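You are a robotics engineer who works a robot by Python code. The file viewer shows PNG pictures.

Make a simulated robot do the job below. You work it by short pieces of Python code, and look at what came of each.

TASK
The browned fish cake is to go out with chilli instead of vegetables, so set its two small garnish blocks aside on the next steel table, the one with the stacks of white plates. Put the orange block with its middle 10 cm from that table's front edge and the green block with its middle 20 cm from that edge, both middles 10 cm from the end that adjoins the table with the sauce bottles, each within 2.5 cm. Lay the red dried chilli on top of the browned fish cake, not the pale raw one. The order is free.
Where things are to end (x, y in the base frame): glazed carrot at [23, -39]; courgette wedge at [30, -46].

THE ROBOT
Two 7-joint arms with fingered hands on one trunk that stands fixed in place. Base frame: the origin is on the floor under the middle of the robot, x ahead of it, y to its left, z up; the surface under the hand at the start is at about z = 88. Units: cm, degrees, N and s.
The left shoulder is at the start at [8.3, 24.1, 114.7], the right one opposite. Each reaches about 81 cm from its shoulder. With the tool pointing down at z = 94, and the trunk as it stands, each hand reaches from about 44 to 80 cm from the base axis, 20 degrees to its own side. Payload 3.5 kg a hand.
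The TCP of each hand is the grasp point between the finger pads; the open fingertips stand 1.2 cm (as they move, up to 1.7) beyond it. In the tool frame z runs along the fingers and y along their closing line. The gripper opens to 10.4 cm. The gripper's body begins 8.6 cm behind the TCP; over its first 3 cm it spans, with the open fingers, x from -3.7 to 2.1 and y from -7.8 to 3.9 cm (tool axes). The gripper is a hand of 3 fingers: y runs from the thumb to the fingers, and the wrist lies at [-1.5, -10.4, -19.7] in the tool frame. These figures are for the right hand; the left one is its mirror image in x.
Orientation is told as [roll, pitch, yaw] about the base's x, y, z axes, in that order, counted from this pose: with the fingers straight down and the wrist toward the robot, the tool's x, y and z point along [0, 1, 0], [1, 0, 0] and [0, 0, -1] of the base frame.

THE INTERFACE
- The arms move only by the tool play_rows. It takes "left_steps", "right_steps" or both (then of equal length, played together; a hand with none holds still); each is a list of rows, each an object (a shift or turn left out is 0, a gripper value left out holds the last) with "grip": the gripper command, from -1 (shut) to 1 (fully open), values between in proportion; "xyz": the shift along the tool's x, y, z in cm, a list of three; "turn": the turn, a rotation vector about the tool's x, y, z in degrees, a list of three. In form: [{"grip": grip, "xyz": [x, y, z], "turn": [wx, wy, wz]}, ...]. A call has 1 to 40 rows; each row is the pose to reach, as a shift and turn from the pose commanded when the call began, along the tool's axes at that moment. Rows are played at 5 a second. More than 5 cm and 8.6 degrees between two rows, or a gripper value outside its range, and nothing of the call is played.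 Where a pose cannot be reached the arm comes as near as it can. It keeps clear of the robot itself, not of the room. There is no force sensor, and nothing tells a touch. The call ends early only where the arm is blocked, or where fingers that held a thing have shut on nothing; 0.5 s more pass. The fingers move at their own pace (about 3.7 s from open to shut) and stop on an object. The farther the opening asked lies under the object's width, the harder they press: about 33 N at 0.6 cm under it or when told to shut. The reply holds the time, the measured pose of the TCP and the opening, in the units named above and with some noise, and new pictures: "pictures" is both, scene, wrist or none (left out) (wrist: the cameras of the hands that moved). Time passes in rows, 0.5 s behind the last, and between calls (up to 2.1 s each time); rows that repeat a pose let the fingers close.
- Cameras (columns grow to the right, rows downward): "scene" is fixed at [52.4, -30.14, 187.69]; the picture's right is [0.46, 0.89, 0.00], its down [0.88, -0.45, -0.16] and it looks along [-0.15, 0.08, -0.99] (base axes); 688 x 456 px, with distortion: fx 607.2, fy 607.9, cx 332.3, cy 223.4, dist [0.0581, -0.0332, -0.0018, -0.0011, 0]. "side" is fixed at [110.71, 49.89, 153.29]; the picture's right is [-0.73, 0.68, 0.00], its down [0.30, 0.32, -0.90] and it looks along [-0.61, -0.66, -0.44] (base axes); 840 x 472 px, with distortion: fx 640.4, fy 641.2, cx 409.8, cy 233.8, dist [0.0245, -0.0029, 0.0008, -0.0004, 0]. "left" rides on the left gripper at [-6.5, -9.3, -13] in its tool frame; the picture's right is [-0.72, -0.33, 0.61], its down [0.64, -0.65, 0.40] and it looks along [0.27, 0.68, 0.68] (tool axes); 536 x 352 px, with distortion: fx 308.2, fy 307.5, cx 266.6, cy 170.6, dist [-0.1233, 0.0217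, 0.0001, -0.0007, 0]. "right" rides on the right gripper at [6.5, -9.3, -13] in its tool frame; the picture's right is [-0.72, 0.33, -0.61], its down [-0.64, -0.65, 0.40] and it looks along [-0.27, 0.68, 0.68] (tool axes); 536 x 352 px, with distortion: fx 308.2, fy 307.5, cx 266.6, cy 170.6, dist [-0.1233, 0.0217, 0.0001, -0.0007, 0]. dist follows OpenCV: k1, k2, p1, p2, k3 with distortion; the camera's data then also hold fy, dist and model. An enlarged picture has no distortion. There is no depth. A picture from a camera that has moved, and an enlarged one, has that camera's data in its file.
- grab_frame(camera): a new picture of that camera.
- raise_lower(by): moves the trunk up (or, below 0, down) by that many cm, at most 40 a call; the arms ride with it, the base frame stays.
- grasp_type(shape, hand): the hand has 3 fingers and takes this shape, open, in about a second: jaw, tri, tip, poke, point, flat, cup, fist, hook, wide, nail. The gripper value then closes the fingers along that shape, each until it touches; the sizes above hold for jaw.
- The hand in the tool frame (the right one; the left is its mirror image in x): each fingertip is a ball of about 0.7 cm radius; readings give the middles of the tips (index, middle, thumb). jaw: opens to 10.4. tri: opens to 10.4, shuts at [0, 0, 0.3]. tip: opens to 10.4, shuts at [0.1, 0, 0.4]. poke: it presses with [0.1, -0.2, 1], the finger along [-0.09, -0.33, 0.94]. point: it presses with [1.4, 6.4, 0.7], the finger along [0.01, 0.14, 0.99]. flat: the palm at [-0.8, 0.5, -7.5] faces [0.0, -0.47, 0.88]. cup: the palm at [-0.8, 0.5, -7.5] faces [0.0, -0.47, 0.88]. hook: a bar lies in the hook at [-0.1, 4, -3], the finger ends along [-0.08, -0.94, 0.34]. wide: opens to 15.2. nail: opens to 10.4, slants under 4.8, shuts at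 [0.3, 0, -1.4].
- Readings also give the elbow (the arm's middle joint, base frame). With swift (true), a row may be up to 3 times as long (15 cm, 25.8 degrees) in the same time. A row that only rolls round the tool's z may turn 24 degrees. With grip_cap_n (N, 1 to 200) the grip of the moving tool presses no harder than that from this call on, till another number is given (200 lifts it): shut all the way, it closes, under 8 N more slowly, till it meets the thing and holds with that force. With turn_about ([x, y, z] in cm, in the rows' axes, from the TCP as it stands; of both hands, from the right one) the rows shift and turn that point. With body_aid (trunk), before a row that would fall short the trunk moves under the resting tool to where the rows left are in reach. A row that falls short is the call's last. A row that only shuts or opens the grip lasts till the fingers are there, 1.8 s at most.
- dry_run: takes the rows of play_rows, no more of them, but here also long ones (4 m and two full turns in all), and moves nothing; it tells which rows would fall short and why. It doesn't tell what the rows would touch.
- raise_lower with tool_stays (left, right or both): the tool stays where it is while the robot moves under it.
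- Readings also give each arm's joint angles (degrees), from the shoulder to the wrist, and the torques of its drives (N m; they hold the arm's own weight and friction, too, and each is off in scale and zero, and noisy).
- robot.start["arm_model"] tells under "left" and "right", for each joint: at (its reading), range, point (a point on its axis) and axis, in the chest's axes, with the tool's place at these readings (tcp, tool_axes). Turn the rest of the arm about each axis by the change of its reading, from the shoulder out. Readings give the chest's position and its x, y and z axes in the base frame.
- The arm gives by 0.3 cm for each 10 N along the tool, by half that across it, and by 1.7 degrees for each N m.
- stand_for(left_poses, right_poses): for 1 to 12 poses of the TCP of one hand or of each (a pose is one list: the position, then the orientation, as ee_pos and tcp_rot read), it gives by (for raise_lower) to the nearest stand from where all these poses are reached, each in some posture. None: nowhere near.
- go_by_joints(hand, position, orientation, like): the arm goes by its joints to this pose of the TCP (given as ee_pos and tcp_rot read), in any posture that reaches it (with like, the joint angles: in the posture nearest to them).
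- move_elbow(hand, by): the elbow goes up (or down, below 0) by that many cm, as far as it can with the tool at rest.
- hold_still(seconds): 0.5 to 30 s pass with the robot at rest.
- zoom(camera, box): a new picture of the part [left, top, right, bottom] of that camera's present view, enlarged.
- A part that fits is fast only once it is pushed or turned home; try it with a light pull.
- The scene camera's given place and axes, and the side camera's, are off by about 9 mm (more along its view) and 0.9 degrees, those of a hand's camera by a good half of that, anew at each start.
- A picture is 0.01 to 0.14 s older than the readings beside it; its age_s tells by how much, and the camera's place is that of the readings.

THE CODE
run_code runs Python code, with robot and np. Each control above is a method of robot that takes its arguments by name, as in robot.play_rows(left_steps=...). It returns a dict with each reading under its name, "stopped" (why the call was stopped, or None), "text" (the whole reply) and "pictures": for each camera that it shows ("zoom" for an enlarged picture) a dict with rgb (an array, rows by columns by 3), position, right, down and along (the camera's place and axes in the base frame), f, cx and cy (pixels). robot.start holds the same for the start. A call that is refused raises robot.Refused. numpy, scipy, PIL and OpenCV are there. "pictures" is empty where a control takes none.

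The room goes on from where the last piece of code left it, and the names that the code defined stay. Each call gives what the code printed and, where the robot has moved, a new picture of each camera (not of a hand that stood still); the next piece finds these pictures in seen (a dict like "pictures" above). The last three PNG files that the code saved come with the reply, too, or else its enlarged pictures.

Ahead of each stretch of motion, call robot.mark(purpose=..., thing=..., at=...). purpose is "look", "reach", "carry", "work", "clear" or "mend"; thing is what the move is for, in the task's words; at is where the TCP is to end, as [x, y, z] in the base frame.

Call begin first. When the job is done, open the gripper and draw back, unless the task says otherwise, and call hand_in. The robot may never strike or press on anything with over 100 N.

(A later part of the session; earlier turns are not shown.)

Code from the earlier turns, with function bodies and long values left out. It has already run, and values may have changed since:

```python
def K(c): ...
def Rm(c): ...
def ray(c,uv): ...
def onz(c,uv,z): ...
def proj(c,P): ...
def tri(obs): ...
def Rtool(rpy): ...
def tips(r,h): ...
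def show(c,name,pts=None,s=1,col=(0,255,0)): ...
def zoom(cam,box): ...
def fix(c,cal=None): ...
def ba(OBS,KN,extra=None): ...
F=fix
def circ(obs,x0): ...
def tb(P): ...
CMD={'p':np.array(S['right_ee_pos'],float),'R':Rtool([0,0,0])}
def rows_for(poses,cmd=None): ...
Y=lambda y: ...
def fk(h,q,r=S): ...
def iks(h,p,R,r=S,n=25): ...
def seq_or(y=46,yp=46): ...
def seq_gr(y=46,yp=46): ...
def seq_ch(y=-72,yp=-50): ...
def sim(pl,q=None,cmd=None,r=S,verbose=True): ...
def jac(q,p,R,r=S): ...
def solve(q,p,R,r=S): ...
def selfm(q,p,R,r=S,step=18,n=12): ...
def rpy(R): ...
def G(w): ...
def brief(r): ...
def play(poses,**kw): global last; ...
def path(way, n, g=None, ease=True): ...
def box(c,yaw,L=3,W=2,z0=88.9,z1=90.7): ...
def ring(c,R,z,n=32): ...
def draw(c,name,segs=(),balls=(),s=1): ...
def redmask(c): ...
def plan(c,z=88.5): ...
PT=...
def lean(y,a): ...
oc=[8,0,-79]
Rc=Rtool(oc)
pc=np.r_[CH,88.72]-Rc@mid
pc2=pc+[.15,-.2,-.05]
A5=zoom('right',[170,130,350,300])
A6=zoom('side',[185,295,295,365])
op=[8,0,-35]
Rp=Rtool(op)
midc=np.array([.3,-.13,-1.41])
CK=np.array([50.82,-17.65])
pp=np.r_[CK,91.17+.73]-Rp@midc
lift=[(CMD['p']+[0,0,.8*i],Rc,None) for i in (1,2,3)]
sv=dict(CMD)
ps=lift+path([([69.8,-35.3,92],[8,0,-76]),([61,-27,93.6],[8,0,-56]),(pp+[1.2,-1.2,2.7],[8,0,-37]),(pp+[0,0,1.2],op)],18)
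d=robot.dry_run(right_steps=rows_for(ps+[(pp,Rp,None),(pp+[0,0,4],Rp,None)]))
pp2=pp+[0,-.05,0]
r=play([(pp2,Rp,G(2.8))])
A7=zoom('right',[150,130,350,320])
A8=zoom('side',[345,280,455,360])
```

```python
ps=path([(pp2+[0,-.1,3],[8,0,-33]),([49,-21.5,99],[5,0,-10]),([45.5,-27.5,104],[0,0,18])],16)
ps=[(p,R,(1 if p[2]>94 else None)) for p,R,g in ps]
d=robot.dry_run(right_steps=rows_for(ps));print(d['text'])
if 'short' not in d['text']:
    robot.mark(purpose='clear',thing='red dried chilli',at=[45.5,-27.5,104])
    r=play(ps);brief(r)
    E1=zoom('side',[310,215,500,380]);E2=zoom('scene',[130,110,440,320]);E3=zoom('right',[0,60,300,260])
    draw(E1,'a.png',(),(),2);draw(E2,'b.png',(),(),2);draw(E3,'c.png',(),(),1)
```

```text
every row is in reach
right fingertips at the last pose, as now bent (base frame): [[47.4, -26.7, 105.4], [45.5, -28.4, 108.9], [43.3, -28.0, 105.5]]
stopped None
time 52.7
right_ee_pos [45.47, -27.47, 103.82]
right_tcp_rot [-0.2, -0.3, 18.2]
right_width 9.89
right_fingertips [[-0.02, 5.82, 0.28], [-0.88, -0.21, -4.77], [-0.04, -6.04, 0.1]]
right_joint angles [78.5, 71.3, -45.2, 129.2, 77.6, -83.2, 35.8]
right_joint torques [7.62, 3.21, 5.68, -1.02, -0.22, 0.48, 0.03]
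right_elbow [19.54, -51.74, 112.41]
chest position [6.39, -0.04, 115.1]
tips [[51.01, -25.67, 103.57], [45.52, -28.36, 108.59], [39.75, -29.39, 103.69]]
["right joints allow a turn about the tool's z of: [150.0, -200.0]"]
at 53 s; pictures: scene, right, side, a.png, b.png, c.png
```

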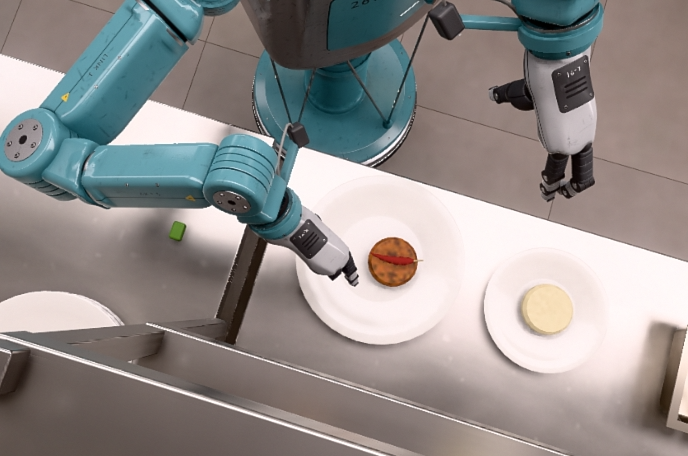

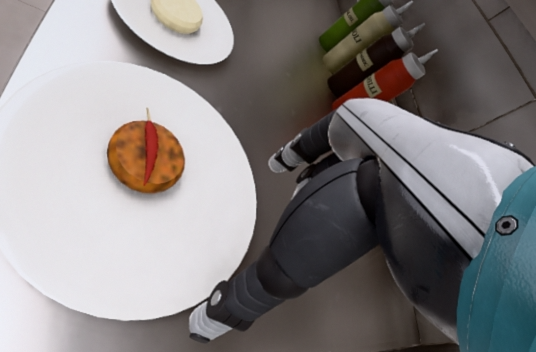

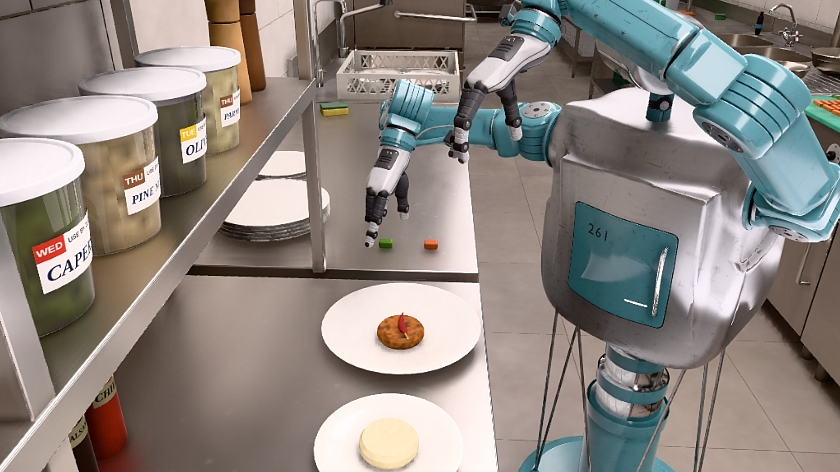

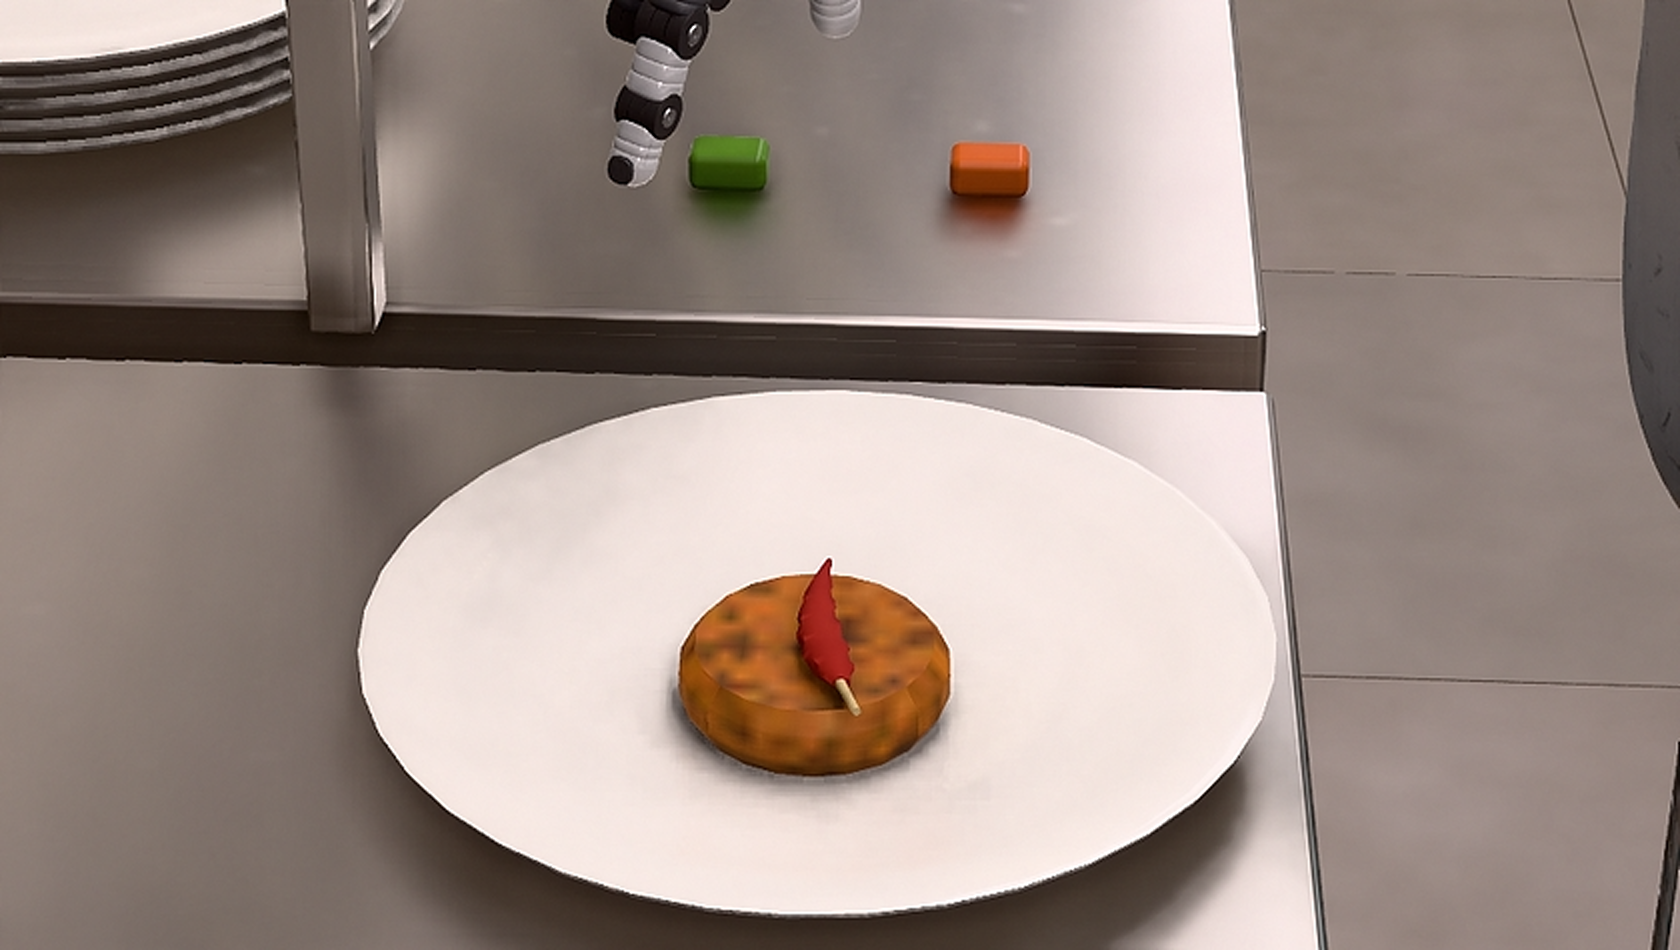

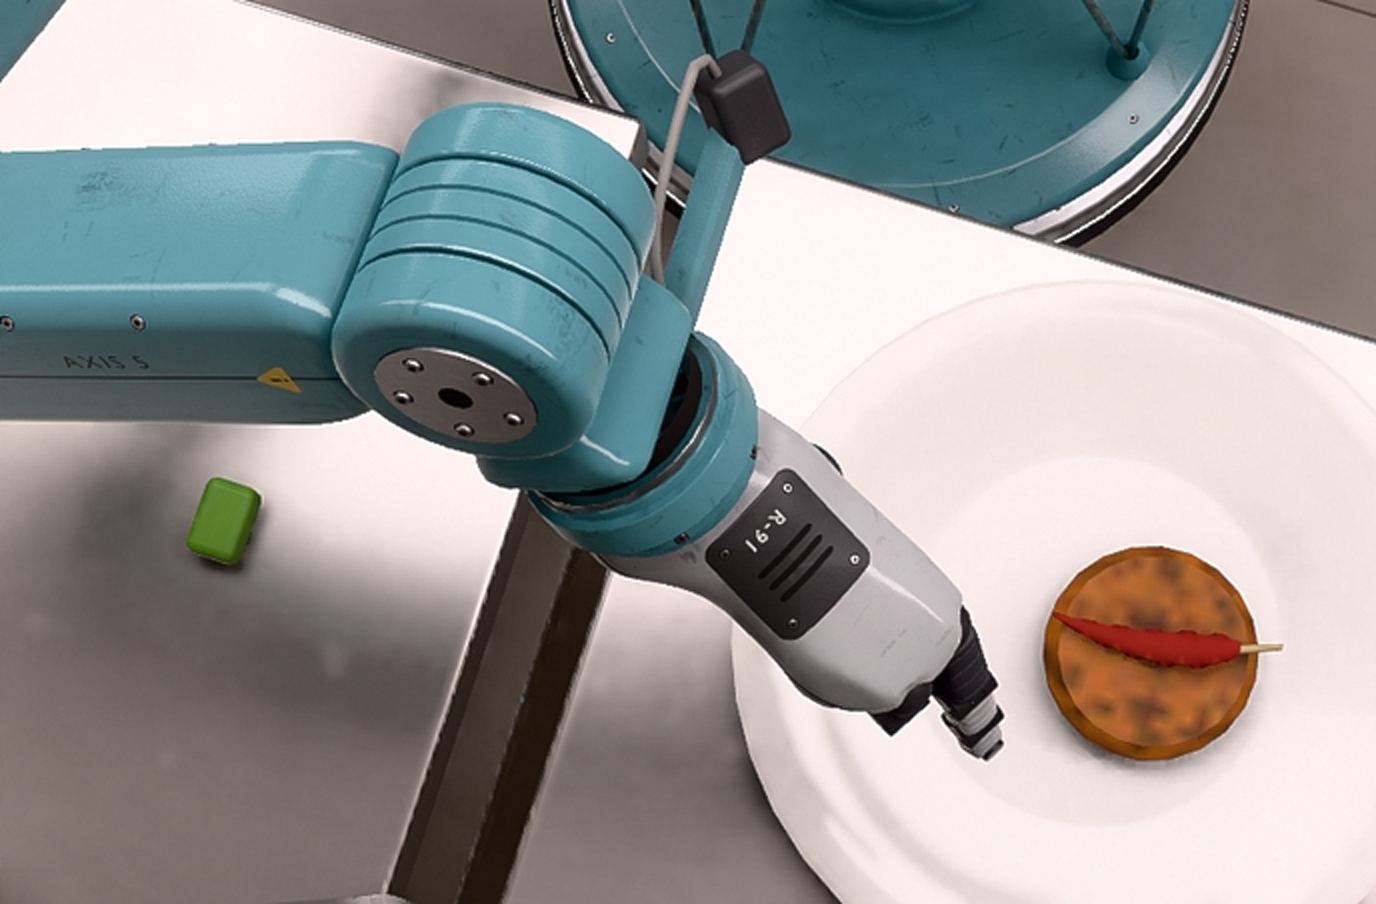

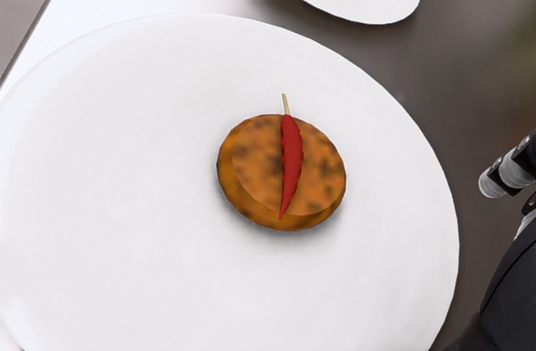

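```python
cB=PT['cornB'][:2]
for n,c,uv in [('orange side',E1,(989/2,169/2)),('green side',E1,(729/2,163/2)),('green scene',E2,(224/2,521/2))]:
    p=onz(F(c),uv,88.8);print(n,p,'from front edge / end:',np.abs(tb(p)[:2]))
```

```text
orange side [ 22.91 -39.23  88.8 ] from front edge / end: [ 9.97 10.35]
green side [ 29.95 -46.16  88.8 ] from front edge / end: [19.84 10.27]
green scene [ 30.03 -46.02  88.8 ] from front edge / end: [19.8  10.11]
at 53 s; pictures: none, as the robot has not moved
```

Request:
hand_in()

```text
Handed in.
```

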